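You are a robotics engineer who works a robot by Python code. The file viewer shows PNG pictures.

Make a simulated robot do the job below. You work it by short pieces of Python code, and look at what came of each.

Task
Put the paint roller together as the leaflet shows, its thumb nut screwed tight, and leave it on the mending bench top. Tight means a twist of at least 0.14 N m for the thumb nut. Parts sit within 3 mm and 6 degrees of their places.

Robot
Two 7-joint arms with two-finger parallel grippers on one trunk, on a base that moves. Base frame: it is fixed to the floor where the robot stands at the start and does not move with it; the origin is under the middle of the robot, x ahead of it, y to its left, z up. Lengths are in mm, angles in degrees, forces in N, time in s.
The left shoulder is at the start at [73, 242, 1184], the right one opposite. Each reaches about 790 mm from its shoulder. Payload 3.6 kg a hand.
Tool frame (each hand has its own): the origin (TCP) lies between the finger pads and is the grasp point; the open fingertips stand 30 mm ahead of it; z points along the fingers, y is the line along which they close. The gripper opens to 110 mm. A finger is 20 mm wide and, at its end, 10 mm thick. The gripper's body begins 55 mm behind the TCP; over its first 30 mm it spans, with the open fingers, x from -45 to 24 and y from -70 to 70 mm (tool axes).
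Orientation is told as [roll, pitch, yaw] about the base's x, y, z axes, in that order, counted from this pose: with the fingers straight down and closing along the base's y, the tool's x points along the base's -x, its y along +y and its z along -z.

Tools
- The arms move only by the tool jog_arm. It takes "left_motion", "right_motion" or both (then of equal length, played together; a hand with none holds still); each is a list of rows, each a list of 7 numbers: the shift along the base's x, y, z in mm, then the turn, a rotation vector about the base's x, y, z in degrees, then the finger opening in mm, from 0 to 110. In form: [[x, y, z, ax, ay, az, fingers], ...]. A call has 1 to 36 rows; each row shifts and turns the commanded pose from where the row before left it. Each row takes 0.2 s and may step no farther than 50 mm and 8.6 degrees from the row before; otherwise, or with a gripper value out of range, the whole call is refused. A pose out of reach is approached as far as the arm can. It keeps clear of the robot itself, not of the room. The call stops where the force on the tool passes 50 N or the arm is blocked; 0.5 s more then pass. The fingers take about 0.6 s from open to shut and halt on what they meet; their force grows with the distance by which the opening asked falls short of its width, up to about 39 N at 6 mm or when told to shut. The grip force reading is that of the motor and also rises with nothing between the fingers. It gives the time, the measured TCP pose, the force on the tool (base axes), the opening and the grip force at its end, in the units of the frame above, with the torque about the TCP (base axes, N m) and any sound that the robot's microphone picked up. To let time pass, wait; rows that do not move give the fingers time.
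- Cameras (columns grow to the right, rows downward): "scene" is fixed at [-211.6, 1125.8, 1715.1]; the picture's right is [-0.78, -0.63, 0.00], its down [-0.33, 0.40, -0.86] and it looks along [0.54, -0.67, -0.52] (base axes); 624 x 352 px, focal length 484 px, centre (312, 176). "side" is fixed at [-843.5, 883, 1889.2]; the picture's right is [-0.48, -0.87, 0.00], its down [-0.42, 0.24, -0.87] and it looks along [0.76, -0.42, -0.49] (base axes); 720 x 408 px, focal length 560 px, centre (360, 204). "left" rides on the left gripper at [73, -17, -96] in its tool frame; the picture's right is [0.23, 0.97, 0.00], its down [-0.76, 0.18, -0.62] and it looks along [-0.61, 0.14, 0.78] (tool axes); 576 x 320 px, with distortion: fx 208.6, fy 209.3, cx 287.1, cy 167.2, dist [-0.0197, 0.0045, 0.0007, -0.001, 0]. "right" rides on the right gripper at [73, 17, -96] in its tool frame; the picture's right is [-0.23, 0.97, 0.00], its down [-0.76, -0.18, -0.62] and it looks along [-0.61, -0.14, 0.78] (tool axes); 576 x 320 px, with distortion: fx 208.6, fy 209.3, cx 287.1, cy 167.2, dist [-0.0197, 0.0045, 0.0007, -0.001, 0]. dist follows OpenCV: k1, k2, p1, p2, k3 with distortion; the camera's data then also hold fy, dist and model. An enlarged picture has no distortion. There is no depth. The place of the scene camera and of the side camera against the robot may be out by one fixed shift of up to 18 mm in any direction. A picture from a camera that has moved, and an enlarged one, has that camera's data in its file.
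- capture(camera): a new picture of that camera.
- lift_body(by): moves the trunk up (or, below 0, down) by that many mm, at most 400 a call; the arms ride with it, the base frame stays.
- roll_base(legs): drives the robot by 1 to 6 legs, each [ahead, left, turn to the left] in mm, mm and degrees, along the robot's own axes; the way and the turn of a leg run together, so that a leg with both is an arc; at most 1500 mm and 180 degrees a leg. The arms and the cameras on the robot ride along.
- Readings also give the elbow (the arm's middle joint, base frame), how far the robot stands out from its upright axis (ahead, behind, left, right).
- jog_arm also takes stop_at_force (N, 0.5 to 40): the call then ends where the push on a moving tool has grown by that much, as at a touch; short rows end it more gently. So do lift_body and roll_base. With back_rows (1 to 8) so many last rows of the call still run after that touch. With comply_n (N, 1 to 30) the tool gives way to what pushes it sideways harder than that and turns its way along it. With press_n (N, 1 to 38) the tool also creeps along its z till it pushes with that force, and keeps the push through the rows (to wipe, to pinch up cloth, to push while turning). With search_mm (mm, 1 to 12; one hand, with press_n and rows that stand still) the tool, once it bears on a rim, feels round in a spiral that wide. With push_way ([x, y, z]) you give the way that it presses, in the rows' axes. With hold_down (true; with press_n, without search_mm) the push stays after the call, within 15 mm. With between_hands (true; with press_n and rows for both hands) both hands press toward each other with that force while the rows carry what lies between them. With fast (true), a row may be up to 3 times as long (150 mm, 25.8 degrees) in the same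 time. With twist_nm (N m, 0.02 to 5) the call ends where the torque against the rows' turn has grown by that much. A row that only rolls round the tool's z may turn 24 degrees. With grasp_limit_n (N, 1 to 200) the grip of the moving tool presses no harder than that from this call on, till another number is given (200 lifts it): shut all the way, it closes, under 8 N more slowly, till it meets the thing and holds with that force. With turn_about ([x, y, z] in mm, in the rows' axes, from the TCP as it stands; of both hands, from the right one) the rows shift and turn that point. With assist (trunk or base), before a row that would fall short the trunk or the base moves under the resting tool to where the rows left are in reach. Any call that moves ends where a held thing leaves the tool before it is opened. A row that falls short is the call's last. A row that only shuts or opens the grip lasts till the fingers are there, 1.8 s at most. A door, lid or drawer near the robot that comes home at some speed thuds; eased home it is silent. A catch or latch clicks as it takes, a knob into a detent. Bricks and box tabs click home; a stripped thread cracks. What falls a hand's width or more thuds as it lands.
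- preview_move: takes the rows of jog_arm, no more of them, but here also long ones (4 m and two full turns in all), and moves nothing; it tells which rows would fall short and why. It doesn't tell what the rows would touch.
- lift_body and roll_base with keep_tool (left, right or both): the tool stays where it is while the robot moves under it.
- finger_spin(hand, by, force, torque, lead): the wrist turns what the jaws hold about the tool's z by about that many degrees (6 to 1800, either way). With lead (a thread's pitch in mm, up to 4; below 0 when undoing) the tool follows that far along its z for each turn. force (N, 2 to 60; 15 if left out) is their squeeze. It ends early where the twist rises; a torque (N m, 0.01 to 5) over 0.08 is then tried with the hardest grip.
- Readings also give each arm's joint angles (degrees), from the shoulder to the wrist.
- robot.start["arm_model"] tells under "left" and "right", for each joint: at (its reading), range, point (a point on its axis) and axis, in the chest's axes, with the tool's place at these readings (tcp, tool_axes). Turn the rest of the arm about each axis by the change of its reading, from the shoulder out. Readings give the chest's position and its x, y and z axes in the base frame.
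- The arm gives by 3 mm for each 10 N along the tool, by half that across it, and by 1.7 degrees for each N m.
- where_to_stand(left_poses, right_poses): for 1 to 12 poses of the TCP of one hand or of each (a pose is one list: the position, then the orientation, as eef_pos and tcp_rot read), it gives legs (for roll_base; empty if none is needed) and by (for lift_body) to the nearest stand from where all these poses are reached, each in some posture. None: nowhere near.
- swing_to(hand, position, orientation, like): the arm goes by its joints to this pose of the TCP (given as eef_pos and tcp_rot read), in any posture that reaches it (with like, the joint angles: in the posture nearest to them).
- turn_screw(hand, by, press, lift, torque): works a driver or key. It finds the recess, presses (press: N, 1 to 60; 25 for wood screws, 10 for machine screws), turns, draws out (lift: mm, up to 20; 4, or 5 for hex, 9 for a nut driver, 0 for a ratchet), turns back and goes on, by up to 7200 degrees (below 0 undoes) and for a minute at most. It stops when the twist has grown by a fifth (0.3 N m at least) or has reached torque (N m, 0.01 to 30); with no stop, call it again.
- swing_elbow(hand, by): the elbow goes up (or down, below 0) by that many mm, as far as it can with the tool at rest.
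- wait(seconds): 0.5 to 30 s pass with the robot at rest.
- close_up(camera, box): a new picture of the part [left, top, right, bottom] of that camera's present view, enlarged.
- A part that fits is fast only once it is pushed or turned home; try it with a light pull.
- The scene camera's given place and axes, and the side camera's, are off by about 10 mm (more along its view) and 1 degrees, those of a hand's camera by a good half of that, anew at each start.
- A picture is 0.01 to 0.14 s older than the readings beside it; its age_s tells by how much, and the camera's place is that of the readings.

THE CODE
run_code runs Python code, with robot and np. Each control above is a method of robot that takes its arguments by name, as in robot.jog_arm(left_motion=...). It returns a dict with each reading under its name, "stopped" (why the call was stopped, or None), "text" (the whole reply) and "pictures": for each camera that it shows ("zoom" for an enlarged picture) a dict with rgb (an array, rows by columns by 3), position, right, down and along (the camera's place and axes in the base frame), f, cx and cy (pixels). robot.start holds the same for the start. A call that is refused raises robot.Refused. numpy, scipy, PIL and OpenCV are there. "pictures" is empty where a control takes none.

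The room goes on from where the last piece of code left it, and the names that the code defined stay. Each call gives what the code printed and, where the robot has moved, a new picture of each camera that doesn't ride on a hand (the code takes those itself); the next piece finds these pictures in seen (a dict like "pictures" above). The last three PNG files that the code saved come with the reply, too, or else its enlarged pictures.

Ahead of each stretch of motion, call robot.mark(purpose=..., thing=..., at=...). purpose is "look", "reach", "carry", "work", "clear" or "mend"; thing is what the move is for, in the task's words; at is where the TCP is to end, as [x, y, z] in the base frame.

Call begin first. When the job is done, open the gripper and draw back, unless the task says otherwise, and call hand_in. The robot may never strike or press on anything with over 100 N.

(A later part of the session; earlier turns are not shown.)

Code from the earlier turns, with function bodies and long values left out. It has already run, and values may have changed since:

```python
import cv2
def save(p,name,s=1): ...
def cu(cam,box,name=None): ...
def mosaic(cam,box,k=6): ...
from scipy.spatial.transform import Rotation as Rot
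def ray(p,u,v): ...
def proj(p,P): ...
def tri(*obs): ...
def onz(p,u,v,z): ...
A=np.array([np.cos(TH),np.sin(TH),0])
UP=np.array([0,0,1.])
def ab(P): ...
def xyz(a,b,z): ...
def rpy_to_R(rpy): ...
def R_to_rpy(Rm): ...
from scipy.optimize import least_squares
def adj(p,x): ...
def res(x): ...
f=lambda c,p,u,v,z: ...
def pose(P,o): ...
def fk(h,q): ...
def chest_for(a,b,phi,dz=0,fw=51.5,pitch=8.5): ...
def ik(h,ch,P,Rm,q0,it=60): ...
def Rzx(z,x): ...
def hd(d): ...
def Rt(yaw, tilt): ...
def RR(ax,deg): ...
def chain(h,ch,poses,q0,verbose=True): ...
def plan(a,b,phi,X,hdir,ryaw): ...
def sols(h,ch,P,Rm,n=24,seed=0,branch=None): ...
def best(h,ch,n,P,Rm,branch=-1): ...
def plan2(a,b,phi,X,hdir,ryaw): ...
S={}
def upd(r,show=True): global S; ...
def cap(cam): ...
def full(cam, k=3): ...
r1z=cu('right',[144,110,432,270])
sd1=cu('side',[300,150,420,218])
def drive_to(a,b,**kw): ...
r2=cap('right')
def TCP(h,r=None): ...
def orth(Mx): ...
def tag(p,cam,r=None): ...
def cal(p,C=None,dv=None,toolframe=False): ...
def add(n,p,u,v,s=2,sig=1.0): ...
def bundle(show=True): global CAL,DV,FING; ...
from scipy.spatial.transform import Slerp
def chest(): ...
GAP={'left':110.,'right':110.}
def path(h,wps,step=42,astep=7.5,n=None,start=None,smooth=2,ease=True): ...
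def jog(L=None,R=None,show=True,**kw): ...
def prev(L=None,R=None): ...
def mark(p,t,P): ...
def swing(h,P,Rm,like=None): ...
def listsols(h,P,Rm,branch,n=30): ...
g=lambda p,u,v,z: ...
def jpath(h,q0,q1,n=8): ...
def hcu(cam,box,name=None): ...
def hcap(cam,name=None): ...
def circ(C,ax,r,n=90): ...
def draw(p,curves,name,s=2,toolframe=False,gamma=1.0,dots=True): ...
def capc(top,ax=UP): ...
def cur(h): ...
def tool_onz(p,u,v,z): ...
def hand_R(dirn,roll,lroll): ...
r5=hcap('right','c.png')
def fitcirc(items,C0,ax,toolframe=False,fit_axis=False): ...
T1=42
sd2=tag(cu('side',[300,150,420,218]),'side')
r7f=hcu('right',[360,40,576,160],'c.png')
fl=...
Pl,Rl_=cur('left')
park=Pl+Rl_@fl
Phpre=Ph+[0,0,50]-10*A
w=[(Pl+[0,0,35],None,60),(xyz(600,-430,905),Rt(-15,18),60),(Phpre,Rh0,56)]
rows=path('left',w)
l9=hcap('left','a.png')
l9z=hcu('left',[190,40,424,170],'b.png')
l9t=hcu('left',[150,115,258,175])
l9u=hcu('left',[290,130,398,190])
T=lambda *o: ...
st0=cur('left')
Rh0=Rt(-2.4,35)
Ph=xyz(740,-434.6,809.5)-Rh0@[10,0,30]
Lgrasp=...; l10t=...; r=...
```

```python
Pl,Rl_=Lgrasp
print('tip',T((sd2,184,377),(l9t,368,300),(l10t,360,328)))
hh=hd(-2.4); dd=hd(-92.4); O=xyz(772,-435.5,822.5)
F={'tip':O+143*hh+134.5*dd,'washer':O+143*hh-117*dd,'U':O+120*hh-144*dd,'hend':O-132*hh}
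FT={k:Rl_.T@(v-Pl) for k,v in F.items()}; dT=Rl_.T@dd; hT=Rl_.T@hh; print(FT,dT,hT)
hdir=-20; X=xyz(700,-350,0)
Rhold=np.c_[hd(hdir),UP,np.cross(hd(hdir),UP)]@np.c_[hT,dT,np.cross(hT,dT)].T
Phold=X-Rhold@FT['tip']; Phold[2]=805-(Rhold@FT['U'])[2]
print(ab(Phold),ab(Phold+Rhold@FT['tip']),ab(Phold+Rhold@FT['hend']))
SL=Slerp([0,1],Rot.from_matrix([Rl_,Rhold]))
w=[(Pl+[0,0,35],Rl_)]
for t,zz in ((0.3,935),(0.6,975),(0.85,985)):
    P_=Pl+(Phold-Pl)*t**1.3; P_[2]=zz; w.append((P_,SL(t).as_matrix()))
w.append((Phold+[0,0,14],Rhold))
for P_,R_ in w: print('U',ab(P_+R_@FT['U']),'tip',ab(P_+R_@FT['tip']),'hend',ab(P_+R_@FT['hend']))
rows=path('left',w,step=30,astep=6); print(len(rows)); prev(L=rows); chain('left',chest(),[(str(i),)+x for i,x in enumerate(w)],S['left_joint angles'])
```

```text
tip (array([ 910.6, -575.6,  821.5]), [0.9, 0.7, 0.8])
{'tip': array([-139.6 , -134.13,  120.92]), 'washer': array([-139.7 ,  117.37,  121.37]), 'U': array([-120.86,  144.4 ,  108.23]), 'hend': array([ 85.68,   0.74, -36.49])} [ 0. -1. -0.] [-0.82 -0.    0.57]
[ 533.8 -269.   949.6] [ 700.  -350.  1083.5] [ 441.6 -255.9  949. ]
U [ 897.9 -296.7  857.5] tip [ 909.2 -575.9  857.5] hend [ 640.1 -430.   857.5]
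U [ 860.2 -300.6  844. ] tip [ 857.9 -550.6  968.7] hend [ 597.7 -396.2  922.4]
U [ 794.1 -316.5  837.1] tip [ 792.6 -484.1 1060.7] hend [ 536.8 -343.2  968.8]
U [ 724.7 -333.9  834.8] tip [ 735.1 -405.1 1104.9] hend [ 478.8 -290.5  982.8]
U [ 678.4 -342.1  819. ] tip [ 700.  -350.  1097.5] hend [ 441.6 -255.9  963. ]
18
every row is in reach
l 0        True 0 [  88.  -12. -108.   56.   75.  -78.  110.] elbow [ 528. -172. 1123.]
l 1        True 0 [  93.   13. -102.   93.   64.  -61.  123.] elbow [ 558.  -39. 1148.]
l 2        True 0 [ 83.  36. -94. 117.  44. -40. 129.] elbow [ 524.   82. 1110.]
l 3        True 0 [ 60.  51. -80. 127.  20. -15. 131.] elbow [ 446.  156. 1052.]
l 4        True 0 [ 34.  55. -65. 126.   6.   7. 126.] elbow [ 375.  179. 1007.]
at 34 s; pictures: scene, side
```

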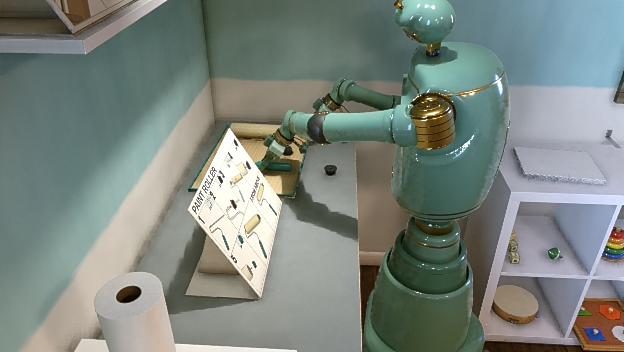

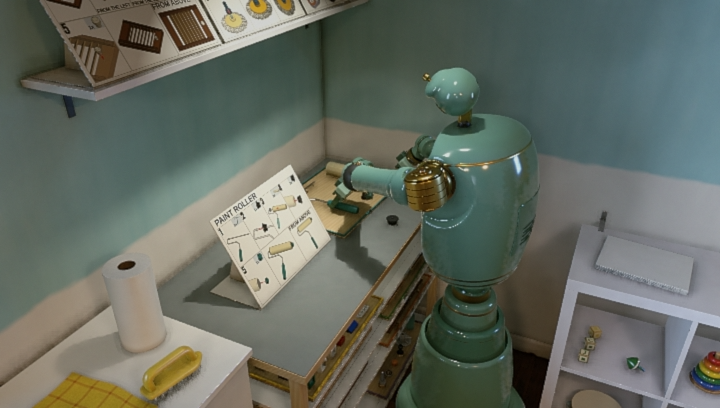

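```python
hdir=-25
Rhold=np.c_[hd(hdir),UP,np.cross(hd(hdir),UP)]@np.c_[hT,dT,np.cross(hT,dT)].T
Phold=X-Rhold@FT['tip']; Phold[2]=805-(Rhold@FT['U'])[2]
mark('carry','frame',Phold)
r=jog(L=[[0,0,8,0,0,0,0],[0,0,16,0,0,0,0],[0,0,16,0,0,0,0]])
l11t=hcu('left',[130,130,274,210],'b.png'); l11=hcap('left','a.png')
```

```text
t 34.8 stopped: None
l [ 732.8 -435.1  880.8] rot [0.2, -34.7, 32.6] F [-0.1, -0.2, -2.4] T [-0.04, 0.03, -0.02] gap 31.2 grip 38.8 
   q [  90.  -12. -108.   56.   77.  -78.  109.] elb [ 528.7 -171.2 1128. ]
r [ 588.2 -656.   892.5] rot [0.1, -42.1, 35.1] F [0.2, -0.4, 0.1] T [0.0, 0.0, 0.02] gap 54.1 grip 0.0 
   q [  8.  39.  -3. 123.  56. -87.  42.] elb [ 192.7 -719.6  936.9]
base [ 143.7 -274.1] phi -6.7 out [628.0, 314.0, 305.0, 510.0] chest [ 198.4 -283.6 1185.7]
left joints allow a turn about the tool's z of: [280.0, -90.0]
at 35 s; pictures: scene, side, b.png, a.png
```

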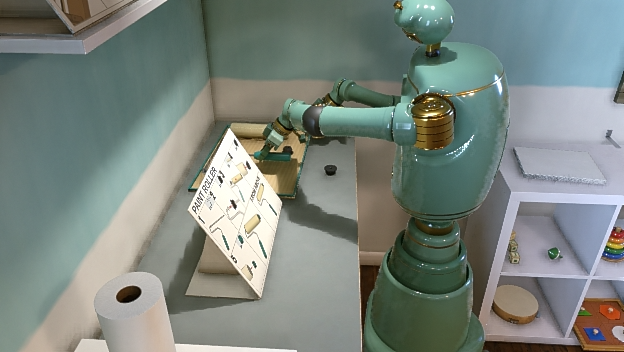

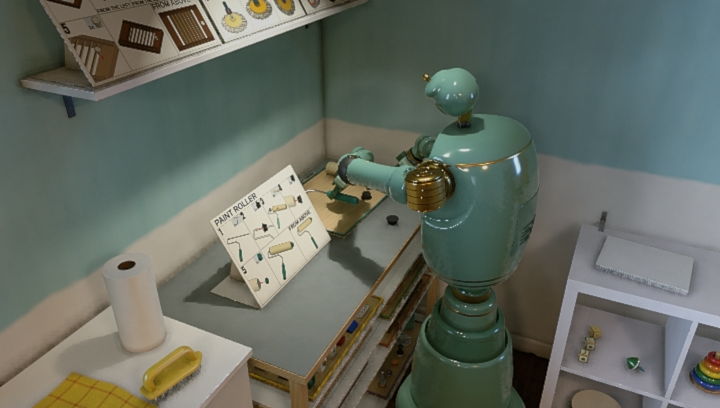

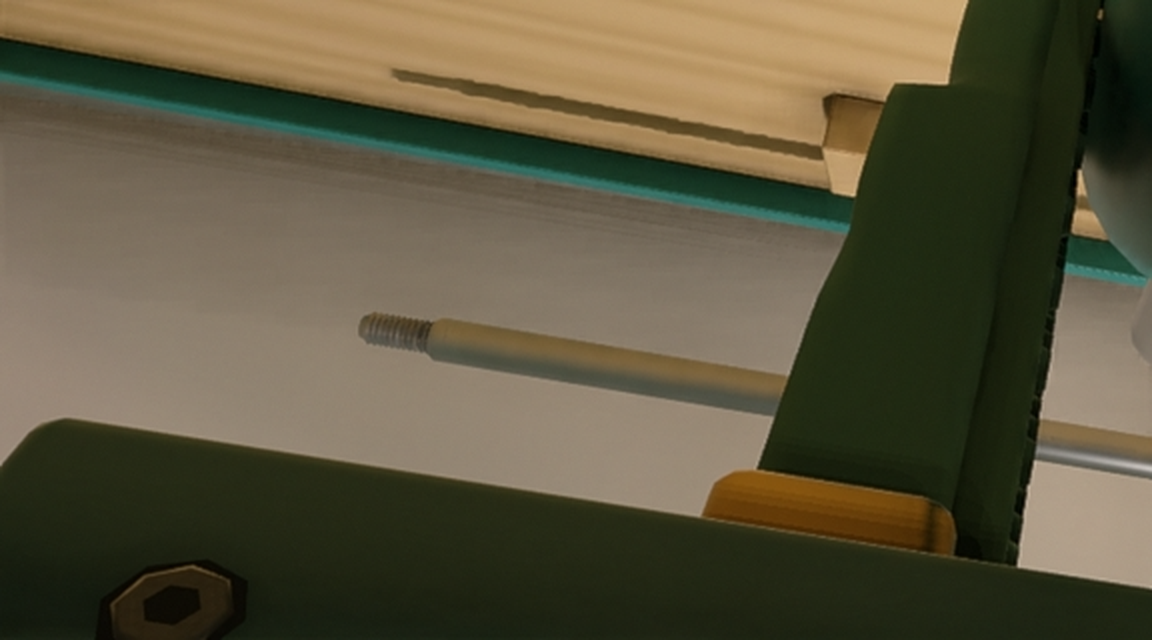

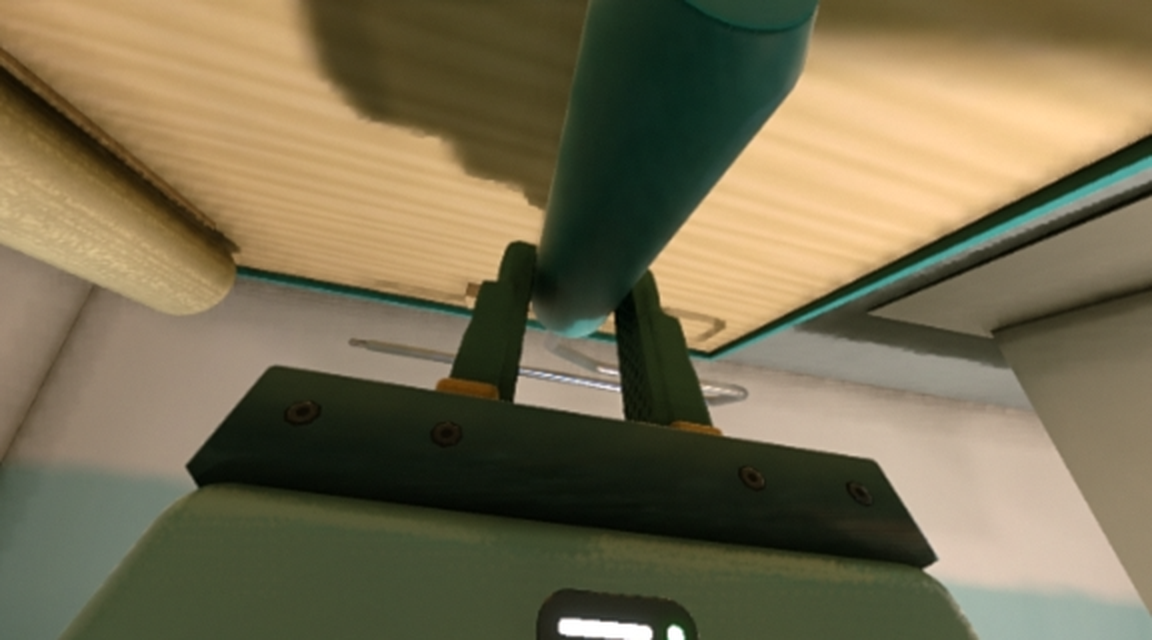

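```python
SL=Slerp([0,1],Rot.from_matrix([Rl_,Rhold])); w=[]
for t,zz in ((0.3,940),(0.6,978),(0.85,985)):
    P_=Pl+(Phold-Pl)*t**1.3; P_[2]=zz; w.append((P_,SL(t).as_matrix()))
w.append((Phold+[0,0,12],Rhold))
for P_,R_ in w: print('U',ab(P_+R_@FT['U']))
r=jog(L=path('left',w,step=30,astep=6,start=cur('left')))
l12=hcap('left','a.png'); l12u=hcu('left',[300,150,408,210],'b.png'); r12=hcap('right','c.png')
```

```text
U [ 862.9 -301.5  846.7]
U [ 797.2 -317.4  837.4]
U [ 726.7 -333.5  833.4]
U [ 679.2 -340.3  817. ]
t 38.7 stopped: None
l [ 541.3 -257.   960.1] rot [-90.2, -0.3, 45.1] F [0.4, -0.1, -2.4] T [0.03, 0.04, 0.02] gap 31.2 grip 38.6 
   q [ 56.  59. -88. 122.  31.  20. 100.] elb [ 416.7  187.5 1056.4]
r [ 588.2 -655.8  892.6] rot [0.1, -42.1, 35.1] F [0.3, -0.1, 0.7] T [-0.02, 0.01, 0.0] gap 54.1 grip 0.0 
   q [  8.  39.  -3. 123.  56. -86.  42.] elb [ 194.5 -717.6  938.4]
base [ 143.7 -274.1] phi -6.7 out [515.0, 314.0, 557.0, 510.0] chest [ 197.4 -282.8 1187.1]
left joints allow a turn about the tool's z of: [360.0, -110.0]
at 39 s; pictures: scene, side, a.png, b.png, c.png
```

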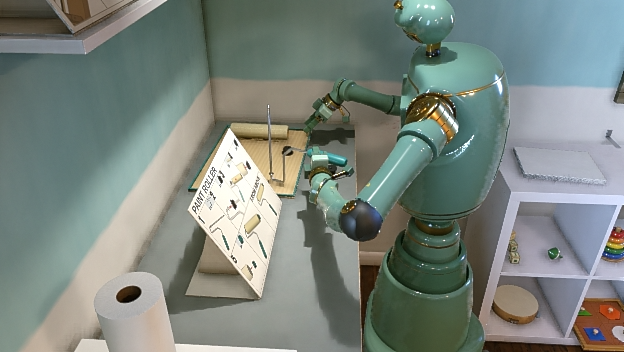

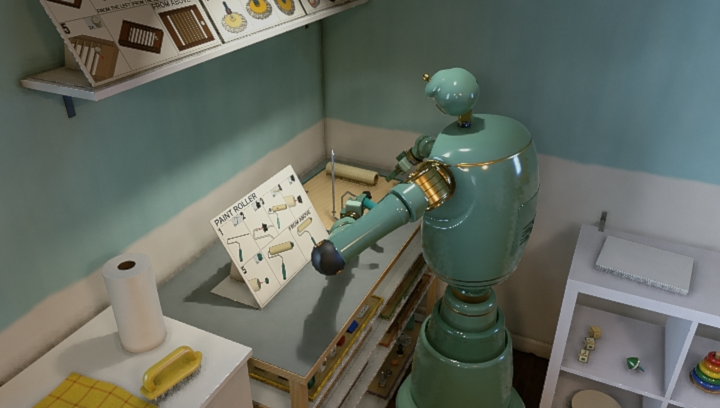

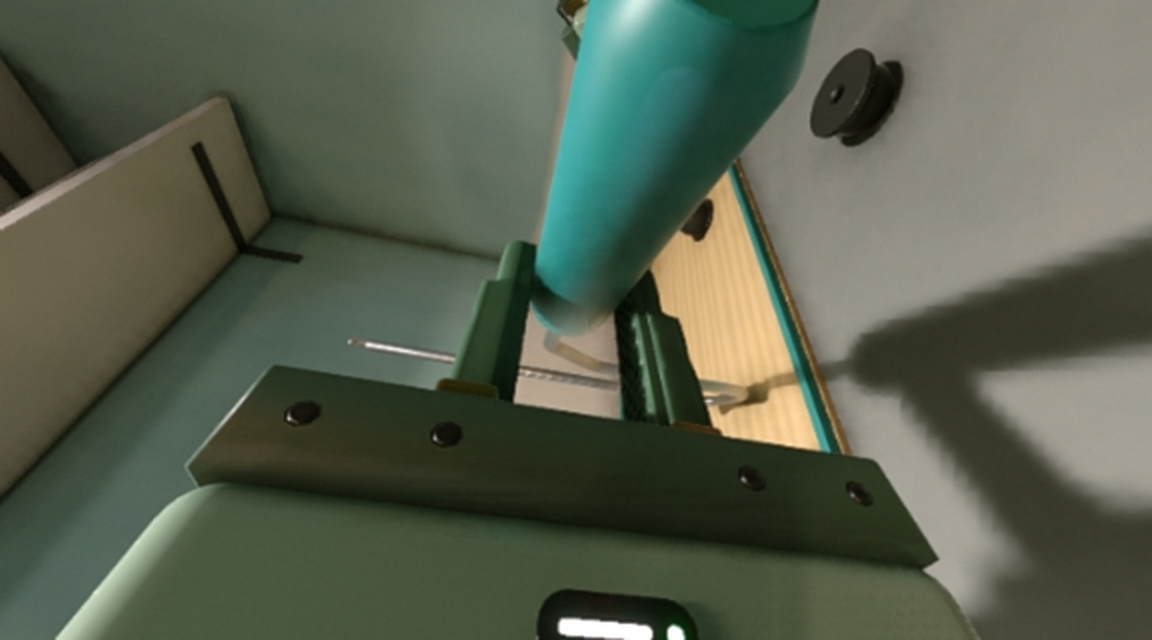

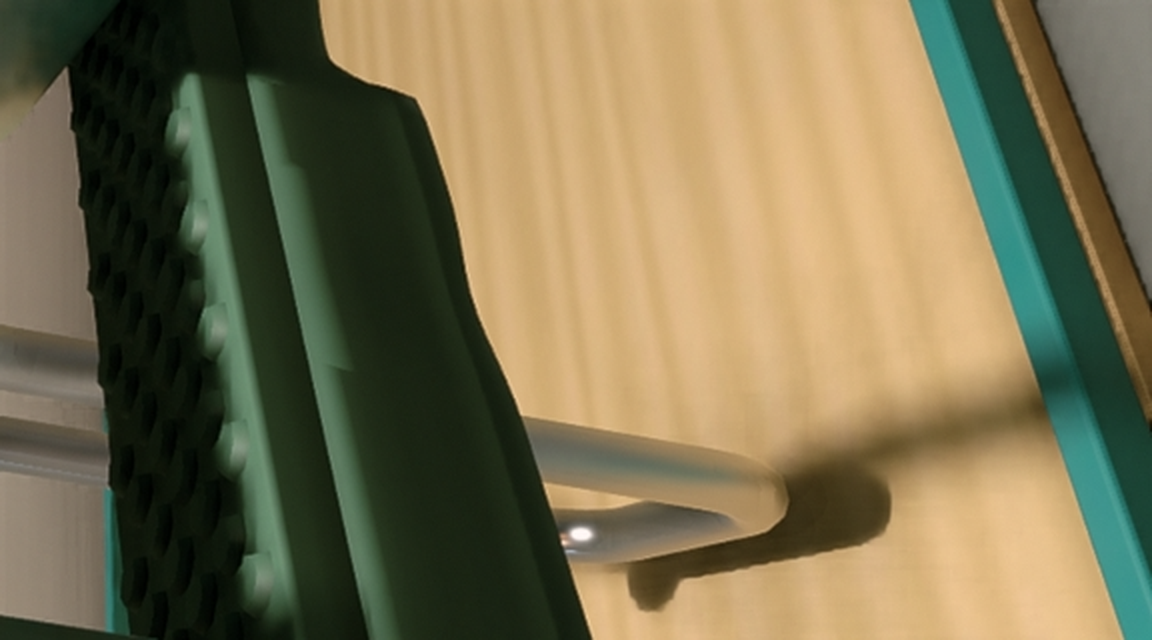

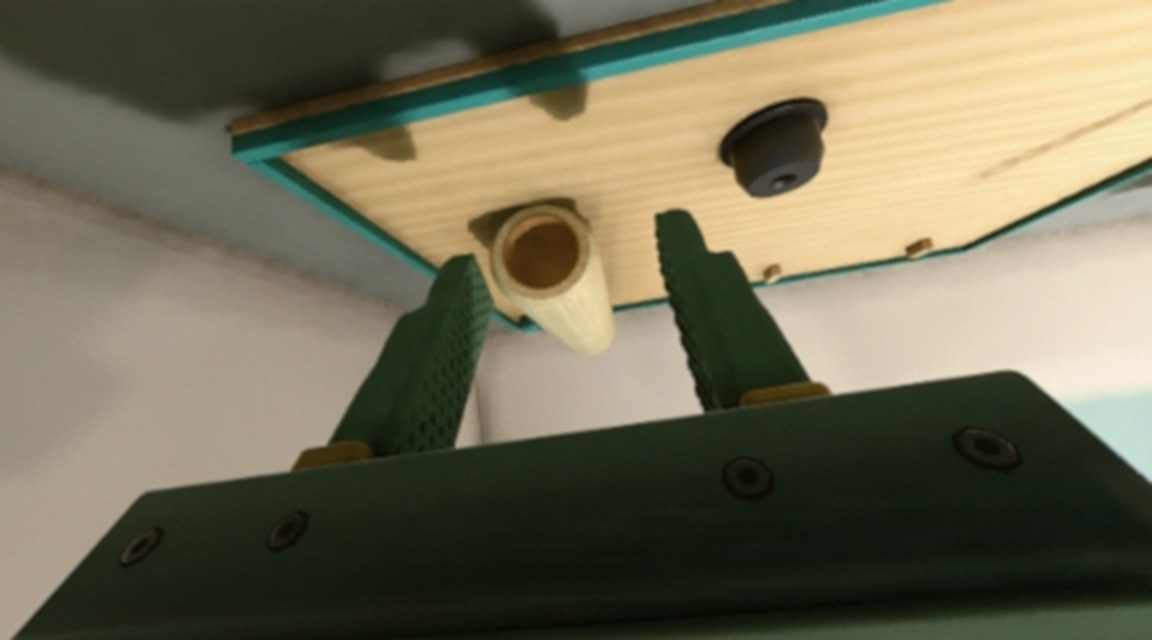

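```python
r=jog(L=[[0,0,-4,0,0,0,0]]+[[0,0,-2,0,0,0,0]]*6,stop_at_force=2)
l13u=hcu('left',[300,150,408,210],'b.png'); l13t=hcu('left',[130,130,274,210],'a.png')
r13c=hcu('right',[310,30,454,110])
c1=onz(cal(r12),784/2,181/2,830.5); print(ab(c1)); draw(r13c,capc(c1),'c.png',gamma=0.6)
```

```text
t 40.8 stopped: stopped in row 7 (left hand): the force on the tool changed by as much as was asked; the commanded pose now lies on the row's line, as far along as the tool got
l [ 540.8 -255.8  948.4] rot [-90.6, -0.7, 45.1] F [-0.2, -0.5, -1.8] T [0.02, -0.28, -0.07] gap 31.2 grip 39.3 
   q [ 55.  58. -89. 119.  30.  22.  99.] elb [ 415.2  182.7 1052.5]
r [ 588.  -655.8  892.6] rot [0.1, -42.1, 35.1] F [0.2, -0.1, -0.3] T [0.0, 0.01, 0.01] gap 54.1 grip 0.0 
   q [  8.  38.  -3. 123.  56. -86.  42.] elb [ 194.5 -717.6  938.4]
base [ 143.7 -274.1] phi -6.7 out [515.0, 314.0, 553.0, 510.0] chest [ 197.2 -282.7 1187.1]
left joints allow a turn about the tool's z of: [350.0, -110.0]
stopped in row 7 (left hand): the force on the tool changed by as much as was asked; the commanded pose now lies on the row's line, as far along as the tool got
[ 670.8 -563.   830.5]
at 41 s; pictures: scene, side, b.png, a.png, c.png
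```

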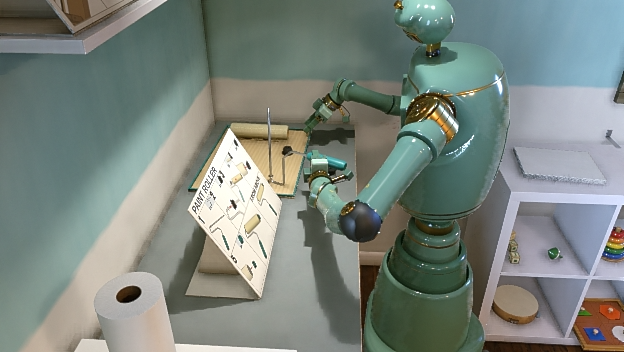

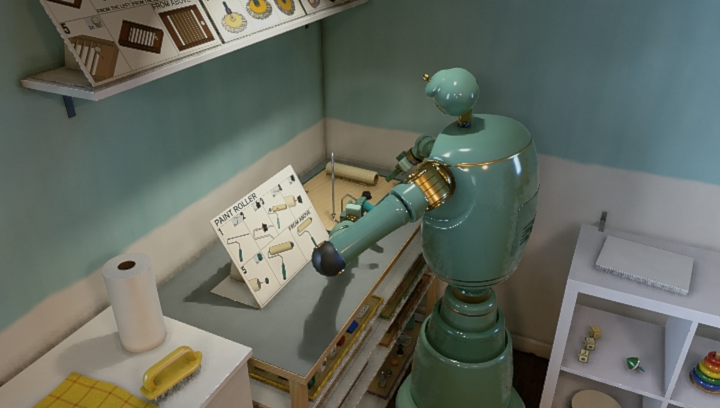

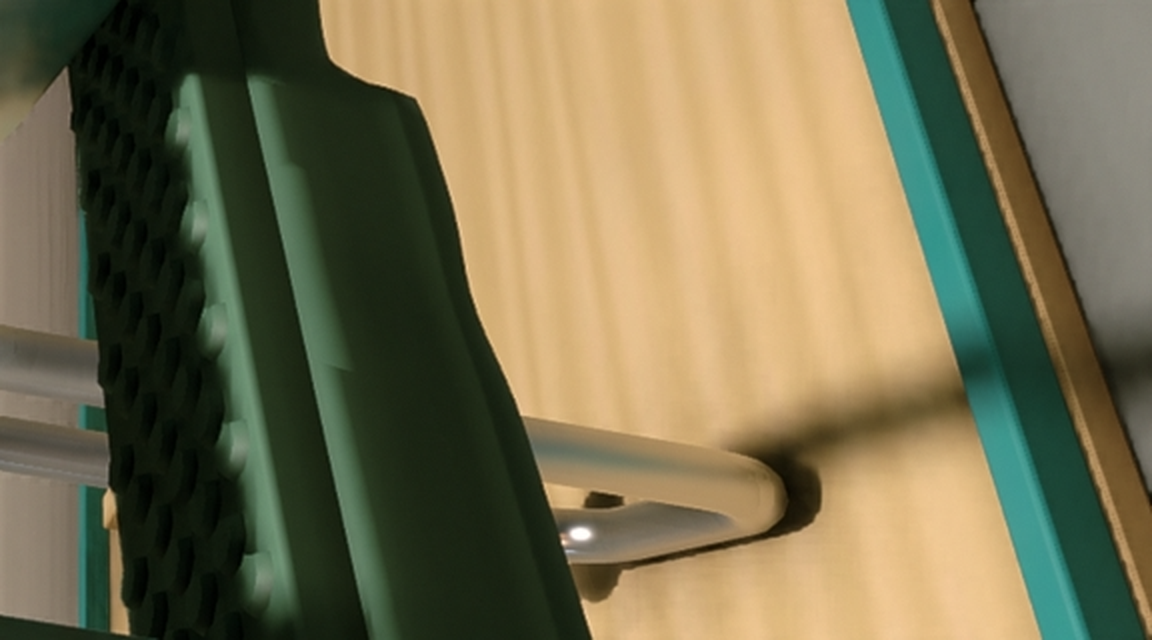

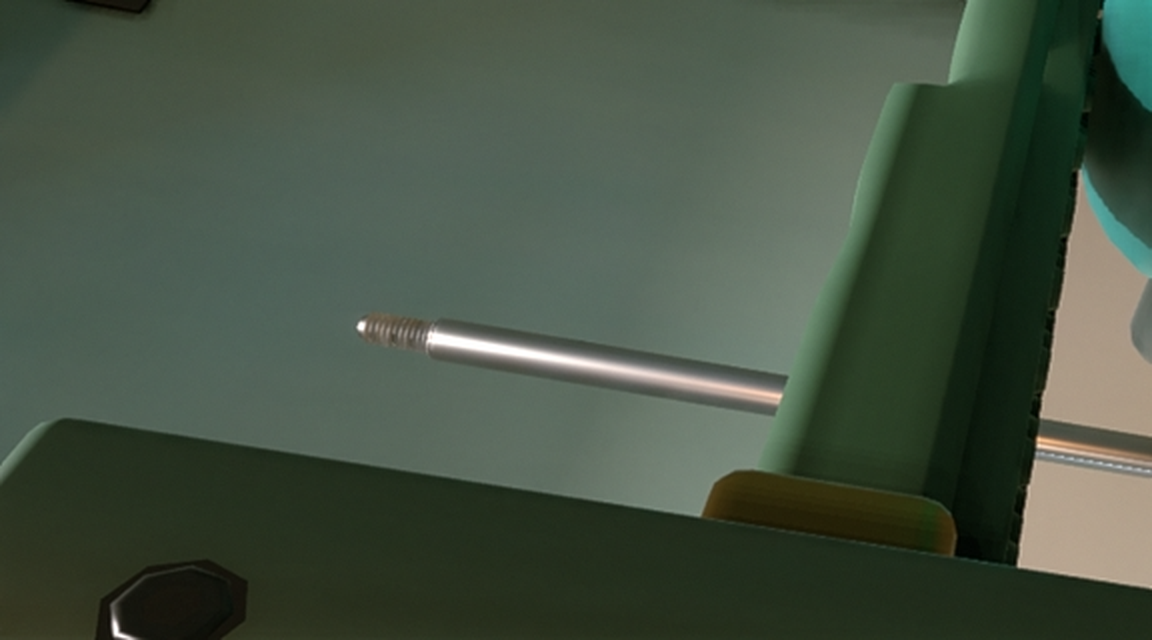

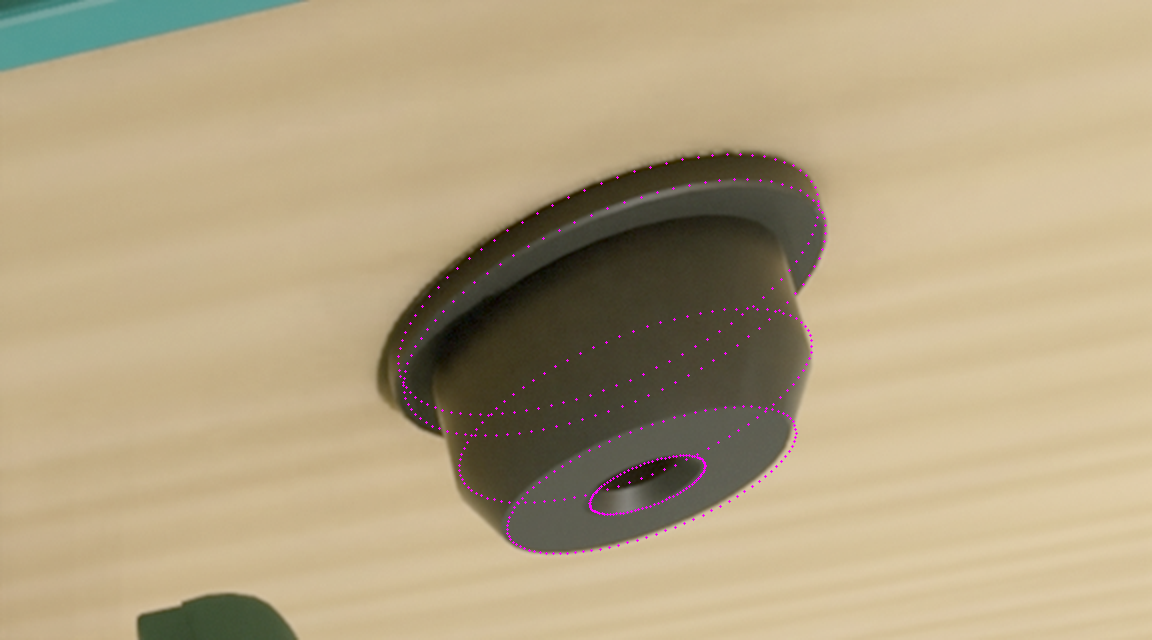

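```python
Pl,Rl_=cur('left'); tip=Pl+Rl_@FT['tip']; axd=Rl_@dT; wash=Pl+Rl_@FT['washer']; print(ab(tip),ab(wash),axd)
Rc1=Rt(25,T1); Pc1=c1-[0,0,19.3]-Rc1@[10,0,30]; Pc1pre=Pc1-Rc1@[0,0,30]+[0,0,12]
Ri=Rt(60,T1); Pi=tip+[0,0,15]-Ri@[10,0,30]
Rs0=Rt(-2.5,0); 
W=[('pre',Pc1pre,Rc1),('grasp',Pc1,Rc1),('up',xyz(670,-540,930),Rt(32,T1)),('up2',xyz(690,-440,1090),Rt(50,T1)),('tip',Pi,Ri),('bottom',Pi-[0,0,262],Ri),('out',Pi-[0,0,240]-70*hd(60),Ri),('over',xyz(750,-590,940),Rt(15,20)),('sleeve',xyz(790,-680,850),Rt(-2.5,10)),
   ('lift',xyz(790,-670,930),Rt(-2.5,10)),('mid',xyz(760,-560,1130),Rt(30,55)),('top',xyz(700,-350,1250),Rt(60,100)),('down',xyz(700,-350,990),Rt(60,100)),('back',xyz(660,-420,990),Rt(60,100)),('c2',xyz(501,-435,900),Rt(20,0)),('c2',xyz(501,-435,850),Rt(20,0)),('up',xyz(560,-450,1050),Rt(20,0)),('tip',xyz(700,-350,1130),Rt(20,0))]
chain('right',chest(),W,S['right_joint angles'])
```

```text
[ 697.6 -349.9 1085.2] [ 701.2 -352.3  833.8] [-0.02 -0.    1.  ]
r pre      True 0 [ 23.  36. -18. 110.  67. -80.  18.] elbow [ 258. -711.  942.]
r grasp    True 0 [ 24.  32. -20. 102.  62. -74.  12.] elbow [ 267. -691.  931.]
r up       True 0 [ 35.  33. -22. 108.  76. -90.  20.] elbow [ 313. -702.  958.]
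r up2      True 0 [  66.   25.  -33.  102.  101. -110.   31.] elbow [ 429. -671. 1048.]
r tip      True 0 [  74.   15.  -37.   94.  105. -113.   30.] elbow [ 468. -621. 1081.]
r bottom   True 0 [ 42.  11. -35.  87.  75. -86.  -7.] elbow [ 373. -592.  941.]
r out      True 0 [ 38.  22. -31.  99.  83. -91.  -3.] elbow [ 342. -646.  940.]
r over     True 0 [  61.   24.  -33.   75.   80. -113.   39.] elbow [ 419. -668. 1028.]
r sleeve   False 1 [ 80.  11. -36.  11.  63. -83.  15.] elbow [ 481. -604. 1108.]
r lift     False 2 [ 92.   8. -35.   3.  64. -89.  15.] elbow [ 494. -587. 1171.]
r mid      False 5 [131.   2. -16.   3.  80. -84. -39.] elbow [ 432. -559. 1377.]
r top      False 5 [ 169.    8.   10.    3.  105. -106.  -64.] elbow [ 257. -584. 1484.]
r down     False 5 [ 169.    8.    4.    3.  109. -120.  -80.] elbow [ 257. -579. 1485.]
r back     False 2 [ 169.   21.   -2.    3.  103. -130.  -62.] elbow [ 244. -642. 1470.]
r c2       False 10 [  81.  -22.  -91.    3.  126. -116.   14.] elbow [ 469. -414. 1102.]
r c2       False 2 [  75.  -22.  -90.    3.  119. -105.    9.] elbow [ 458. -412. 1074.]
r up       False 4 [ 106.  -22.  -87.    3.  145. -148.   36.] elbow [ 478. -415. 1223.]
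r tip      False 3 [ 114.  -22.  -90.    3.  148. -137.   49.] elbow [ 471. -414. 1257.]
at 41 s; pictures: none, as the robot has not moved
```

```python
mark('reach','end cap',Pc1)
r=jog(R=path('right',[(Pc1pre,Rc1,52)],start=cur('right'),step=30,astep=6))
r14=hcap('right','a.png'); r14z=hcu('right',[205,75,385,175]); draw(r14z,capc(c1),'b.png',gamma=0.6)
```

```text
t 42.4 stopped: None
l [ 540.7 -256.1  948.6] rot [-90.5, -0.6, 45.1] F [0.2, -0.5, -1.3] T [0.04, -0.23, -0.05] gap 31.2 grip 38.7 
   q [ 55.  58. -88. 119.  30.  22.  99.] elb [ 414.3  185.8 1051.2]
r [ 640.9 -577.8  872.3] rot [-0.4, -41.6, 60.2] F [-0.5, 0.2, 0.7] T [-0.02, 0.02, 0.0] gap 52.4 grip 0.0 
   q [ 22.  36. -18. 110.  67. -80.  18.] elb [ 260.5 -711.   940.8]
base [ 143.7 -274.1] phi -6.7 out [569.0, 314.0, 553.0, 493.0] chest [ 197.3 -282.8 1187.1]
right joints allow a turn about the tool's z of: [180.0, -210.0]
at 42 s; pictures: scene, side, a.png, b.png
```

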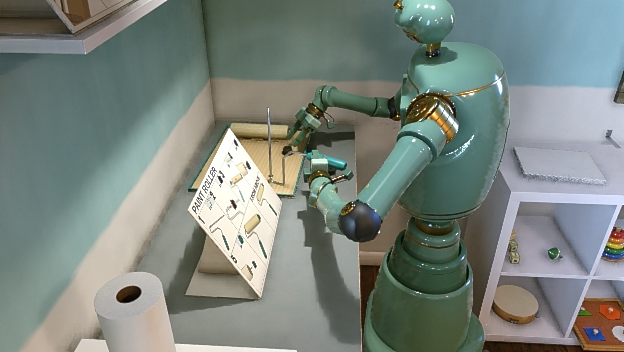

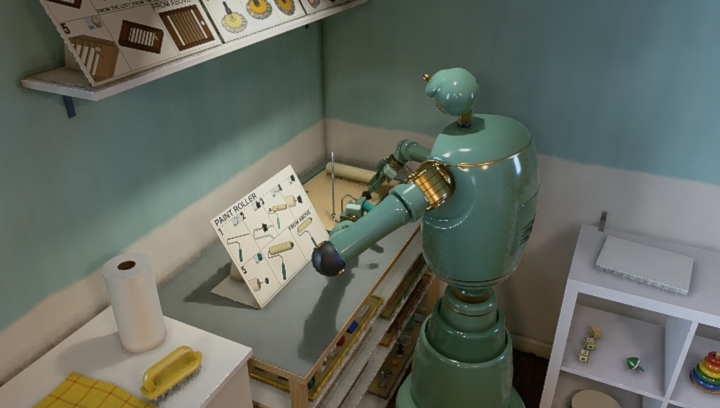

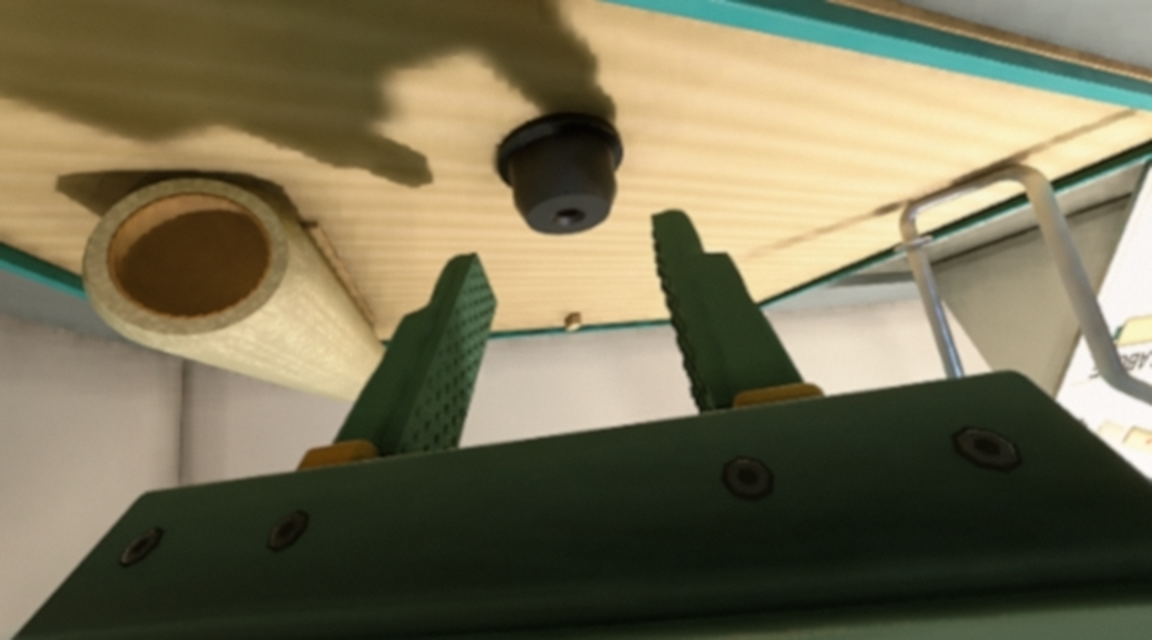

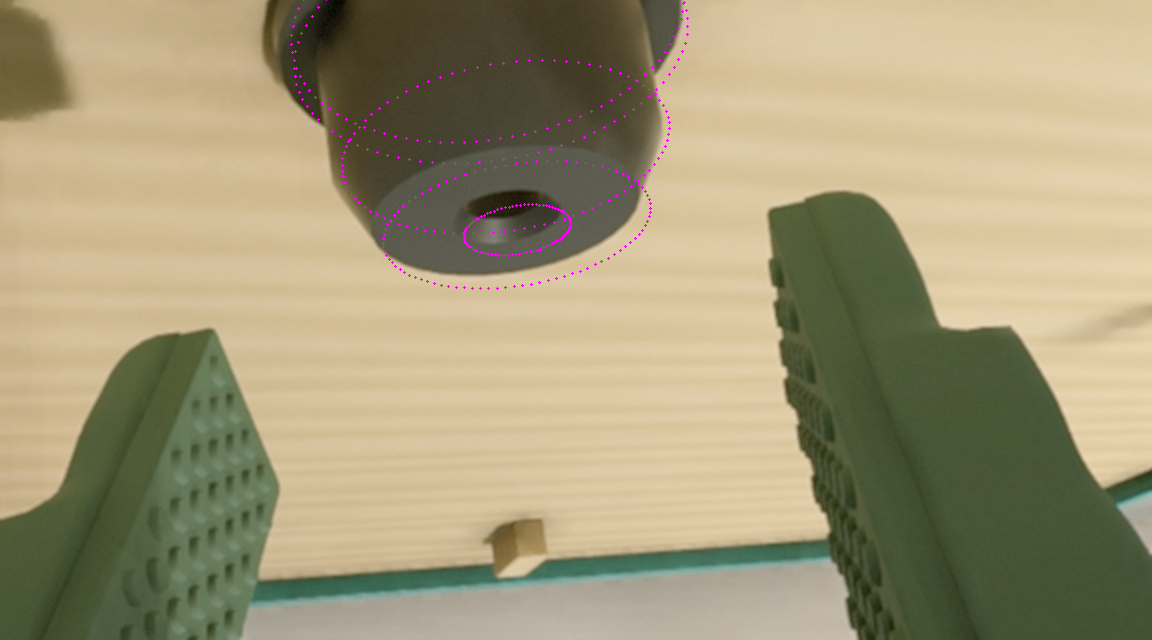

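```python
def edgefit(p,curvefun,x0,toolframe=False,rad=(8,4,2.5),prior=None,sign=0):
    """curvefun(x)-> list of 3D polylines; snaps sample points to the strongest nearby edge and refits"""
    q=cal(p,toolframe=toolframe); im=cv2.GaussianBlur((255*(p['rgb']/255.)**0.6).astype(np.float32),(0,0),0.8); x=np.array(x0,float)
    def samp(x):
        U=[];N=[]
        for c in curvefun(x):
            uv=proj(q,c); t=np.gradient(uv,axis=0); t/=np.linalg.norm(t,axis=1)[:,None]+1e-9; U.append(uv);N.append(np.c_[t[:,1],-t[:,0]])
        return np.vstack(U),np.vstack(N)
    for R_ in rad:
        U,N=samp(x); s=np.arange(-R_,R_+0.01,0.25); Pp=U[:,None]+s[None,:,None]*N[:,None]
        val=cv2.remap(im,Pp[...,0].astype(np.float32),Pp[...,1].astype(np.float32),cv2.INTER_CUBIC,borderMode=cv2.BORDER_REPLICATE)
        gr=np.linalg.norm(np.gradient(val,axis=1),axis=2); k=gr.argmax(1); gm=gr.max(1)
        ok=(k>0)&(k<len(s)-1)&(gm>0.6)&(U[:,0]>2)&(U[:,1]>2)&(U[:,0]<im.shape[1]-3)&(U[:,1]<im.shape[0]-3); Tg=U+s[k][:,None]*N
        def res(x):
            r=((samp(x)[0]-Tg)*N).sum(1)[ok]
            return np.r_[r,prior(x)] if prior else r
        so=least_squares(res,x,loss='cauchy',f_scale=0.5,x_scale=1.0,diff_step=None); x=so.x
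    return x,round(float(np.median(np.abs(so.fun))),2),int(ok.sum())
def arc(C,ax,r,toward,a0,a1,n=30):
    ax=np.array(ax,float); ax=ax/np.linalg.norm(ax); u=np.array(toward,float)-np.array(C); u=u-(u@ax)*ax; u/=np.linalg.norm(u); v=np.cross(ax,u); t=np.radians(np.linspace(a0,a1,n))[:,None]
    return np.array(C)+r*(np.cos(t)*u+np.sin(t)*v)
def sides(C0,r0,C1,r1,eye,n=10):
    C0=np.array(C0,float);C1=np.array(C1,float); ax=(C1-C0)/np.linalg.norm(C1-C0); out=[]
    u=np.array(eye)-(C0+C1)/2; hgt=u@ax; u=u-hgt*ax; D=np.linalg.norm(u); u/=D; v=np.cross(ax,u)
    rr=(r0+r1)/2+hgt*(r1-r0)/np.linalg.norm(C1-C0); c=np.clip(rr/D,-1,1); s=np.sqrt(1-c*c); t=np.linspace(0.1,0.9,n)[:,None]
    for sg in (1,-1):
        nn=c*u+sg*s*v; out.append((C0+r0*nn)*(1-t)+(C1+r1*nn)*t)
    return out
r14y=hcu('right',[226,50,352,120]); eye=cal(r14y)['position']
def capcurves(top,ax,eye):
    ax=np.array(ax,float)
    return [arc(top,ax,15,eye,95,265),arc(top,ax,6,eye,-180,180),arc(top-21*ax,ax,22.5,eye,80,110,8),arc(top-21*ax,ax,22.5,eye,-110,-80,8),arc(top-21*ax,ax,22.5,eye,-60,60)]+sides(top-9*ax,18.5,top-19*ax,18.5,eye)
x0=fitcirc([(r14z,0,15,[(376,226),(640,190),(470,274),(540,146)]),(r14z,0,0,[(508,215)])],c1,UP)[0]; print(ab(x0))
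x,e,n=edgefit(r14y,lambda x:capcurves(x,UP,eye),x0); print(ab(x),e,n)
draw(r14y,capcurves(x,UP,eye),'a.png',gamma=0.6)
```

```text
[ 672.5 -563.2  827.8]
[ 669.6 -564.5  829.4] 0.55 112
at 42 s; pictures: a.png
```

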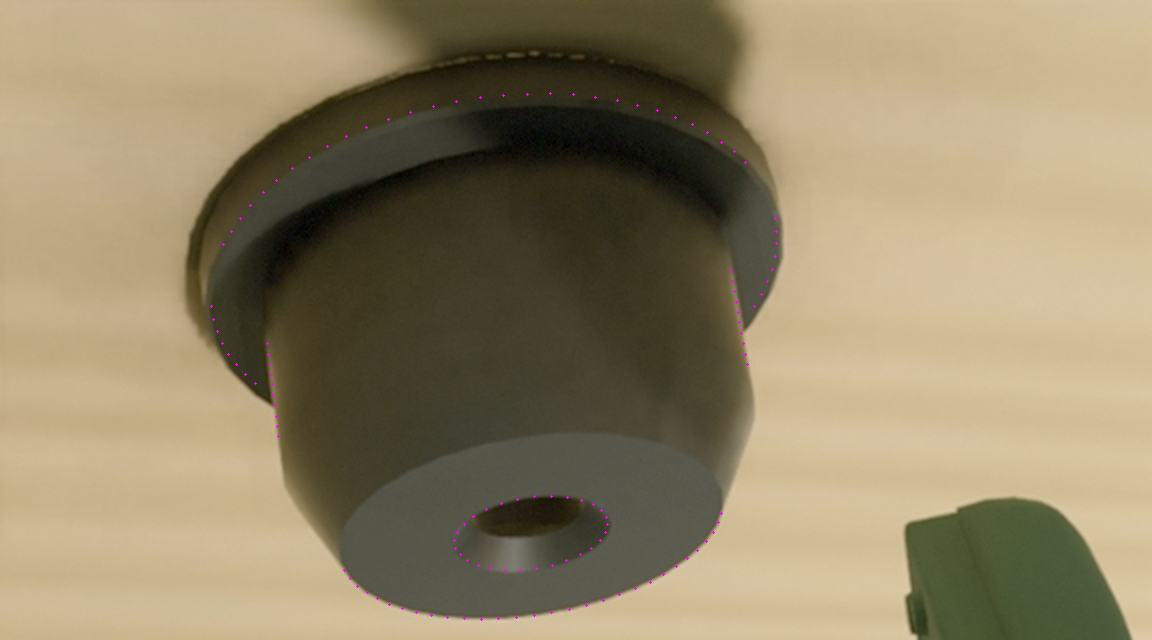

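```python
c1v=x.copy(); st0=cur('right')
Pc1=c1v-[0,0,17.8]+0.5*hd(25)-Rc1@[10,0,30]
mark('reach','end cap',Pc1)
r=jog(R=path('right',[(Pc1+[0,0,5],Rc1,52)],start=st0,step=20),show=False)
r=jog(R=[[0,0,-5,0,0,0,52]],stop_at_force=4)
r15=hcu('right',[226,70,352,140]); Pr,Rr_=cur('right'); eye=cal(r15)['position']
r15=hcu('right',[216,80,360,160]); draw(r15,capc(c1v),'a.png',gamma=0.6)
```

```text
t 44.3 stopped: None
l [ 541.  -255.9  948.8] rot [-90.5, -0.5, 45.0] F [-0.2, 1.0, 0.6] T [0.09, -0.57, -0.04] gap 31.2 grip 39.1 
   q [ 55.  58. -89. 119.  30.  22.  99.] elb [ 418.3  181.  1052.8]
r [ 658.6 -568.9  841.2] rot [0.1, -42.3, 60.0] F [0.5, -0.4, 0.7] T [0.0, 0.01, 0.0] gap 52.4 grip 0.0 
   q [ 23.  31. -19. 103.  62. -75.  12.] elb [ 267.7 -688.3  927. ]
base [ 143.7 -274.1] phi -6.7 out [586.0, 314.0, 553.0, 469.0] chest [ 197.  -282.7 1187.3]
right joints allow a turn about the tool's z of: [180.0, -280.0]
at 44 s; pictures: scene, side, a.png
```

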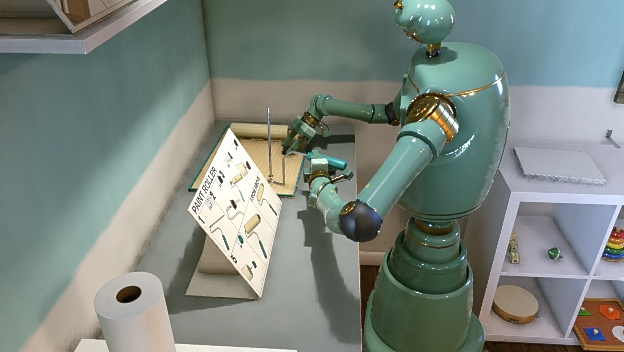

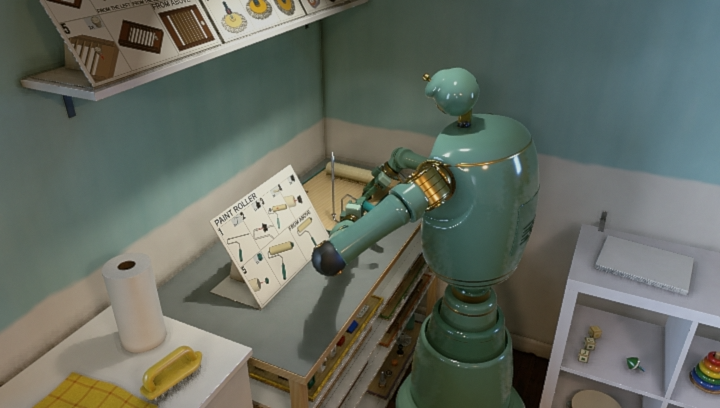

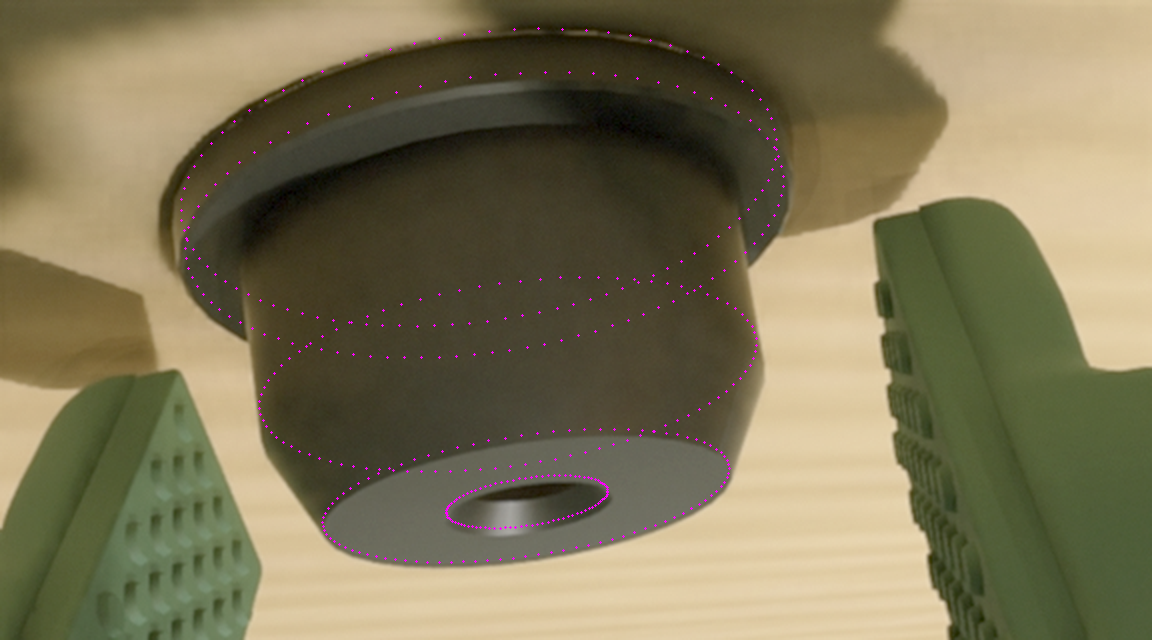

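```python
r=jog(R=[[0,0,0,0,0,0,0]],grasp_limit_n=30)
Pr,Rr_=cur('right'); r16=hcu('right',[216,80,360,160]); eyeT=cal(r16,toolframe=True)['position']; upT=Rr_.T@UP
def capcurves(top,ax,eye):
    ax=np.array(ax,float)
    return [arc(top,ax,15,eye,110,250),arc(top,ax,15,eye,-60,60),arc(top,ax,6,eye,-180,180),arc(top-20.3*ax,ax,22.8,eye,-50,50),arc(top-23.7*ax,ax,22.8,eye,-40,40)]+sides(top-8*ax,18.5,top-19*ax,18.5,eye)
x,e,n=edgefit(r16,lambda x:capcurves(x,upT,eyeT),Rr_.T@(c1v+[0,0,0.4]-Pr),toolframe=True); print(x,upT,e,n)
draw(r16,capcurves(x,upT,eyeT),'a.png',gamma=0.6,toolframe=True); cap1T=x.copy(); cap1ax=upT.copy()
```

```text
t 46.1 stopped: None
l [ 541.  -255.9  948.8] rot [-90.5, -0.4, 45.0] F [0.8, -0.1, 1.0] T [0.05, -0.57, -0.01] gap 31.2 grip 38.9 
   q [ 55.  58. -89. 119.  30.  22.  99.] elb [ 414.5  185.1 1053.4]
r [ 658.5 -568.7  841.3] rot [0.2, -42.3, 60.0] F [-1.3, 0.7, 0.8] T [0.03, 0.0, 0.0] gap 35.8 grip 26.8 
   q [ 23.  31. -19. 103.  62. -75.  12.] elb [ 267.7 -688.3  927. ]
base [ 143.7 -274.1] phi -6.7 out [581.0, 314.0, 553.0, 469.0] chest [ 197.  -282.6 1187.3]
right joints allow a turn about the tool's z of: [180.0, -280.0]
[-1.1  -0.25 16.74] [-0.67  0.   -0.74] 0.29 144
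at 46 s; pictures: scene, side, a.png
```

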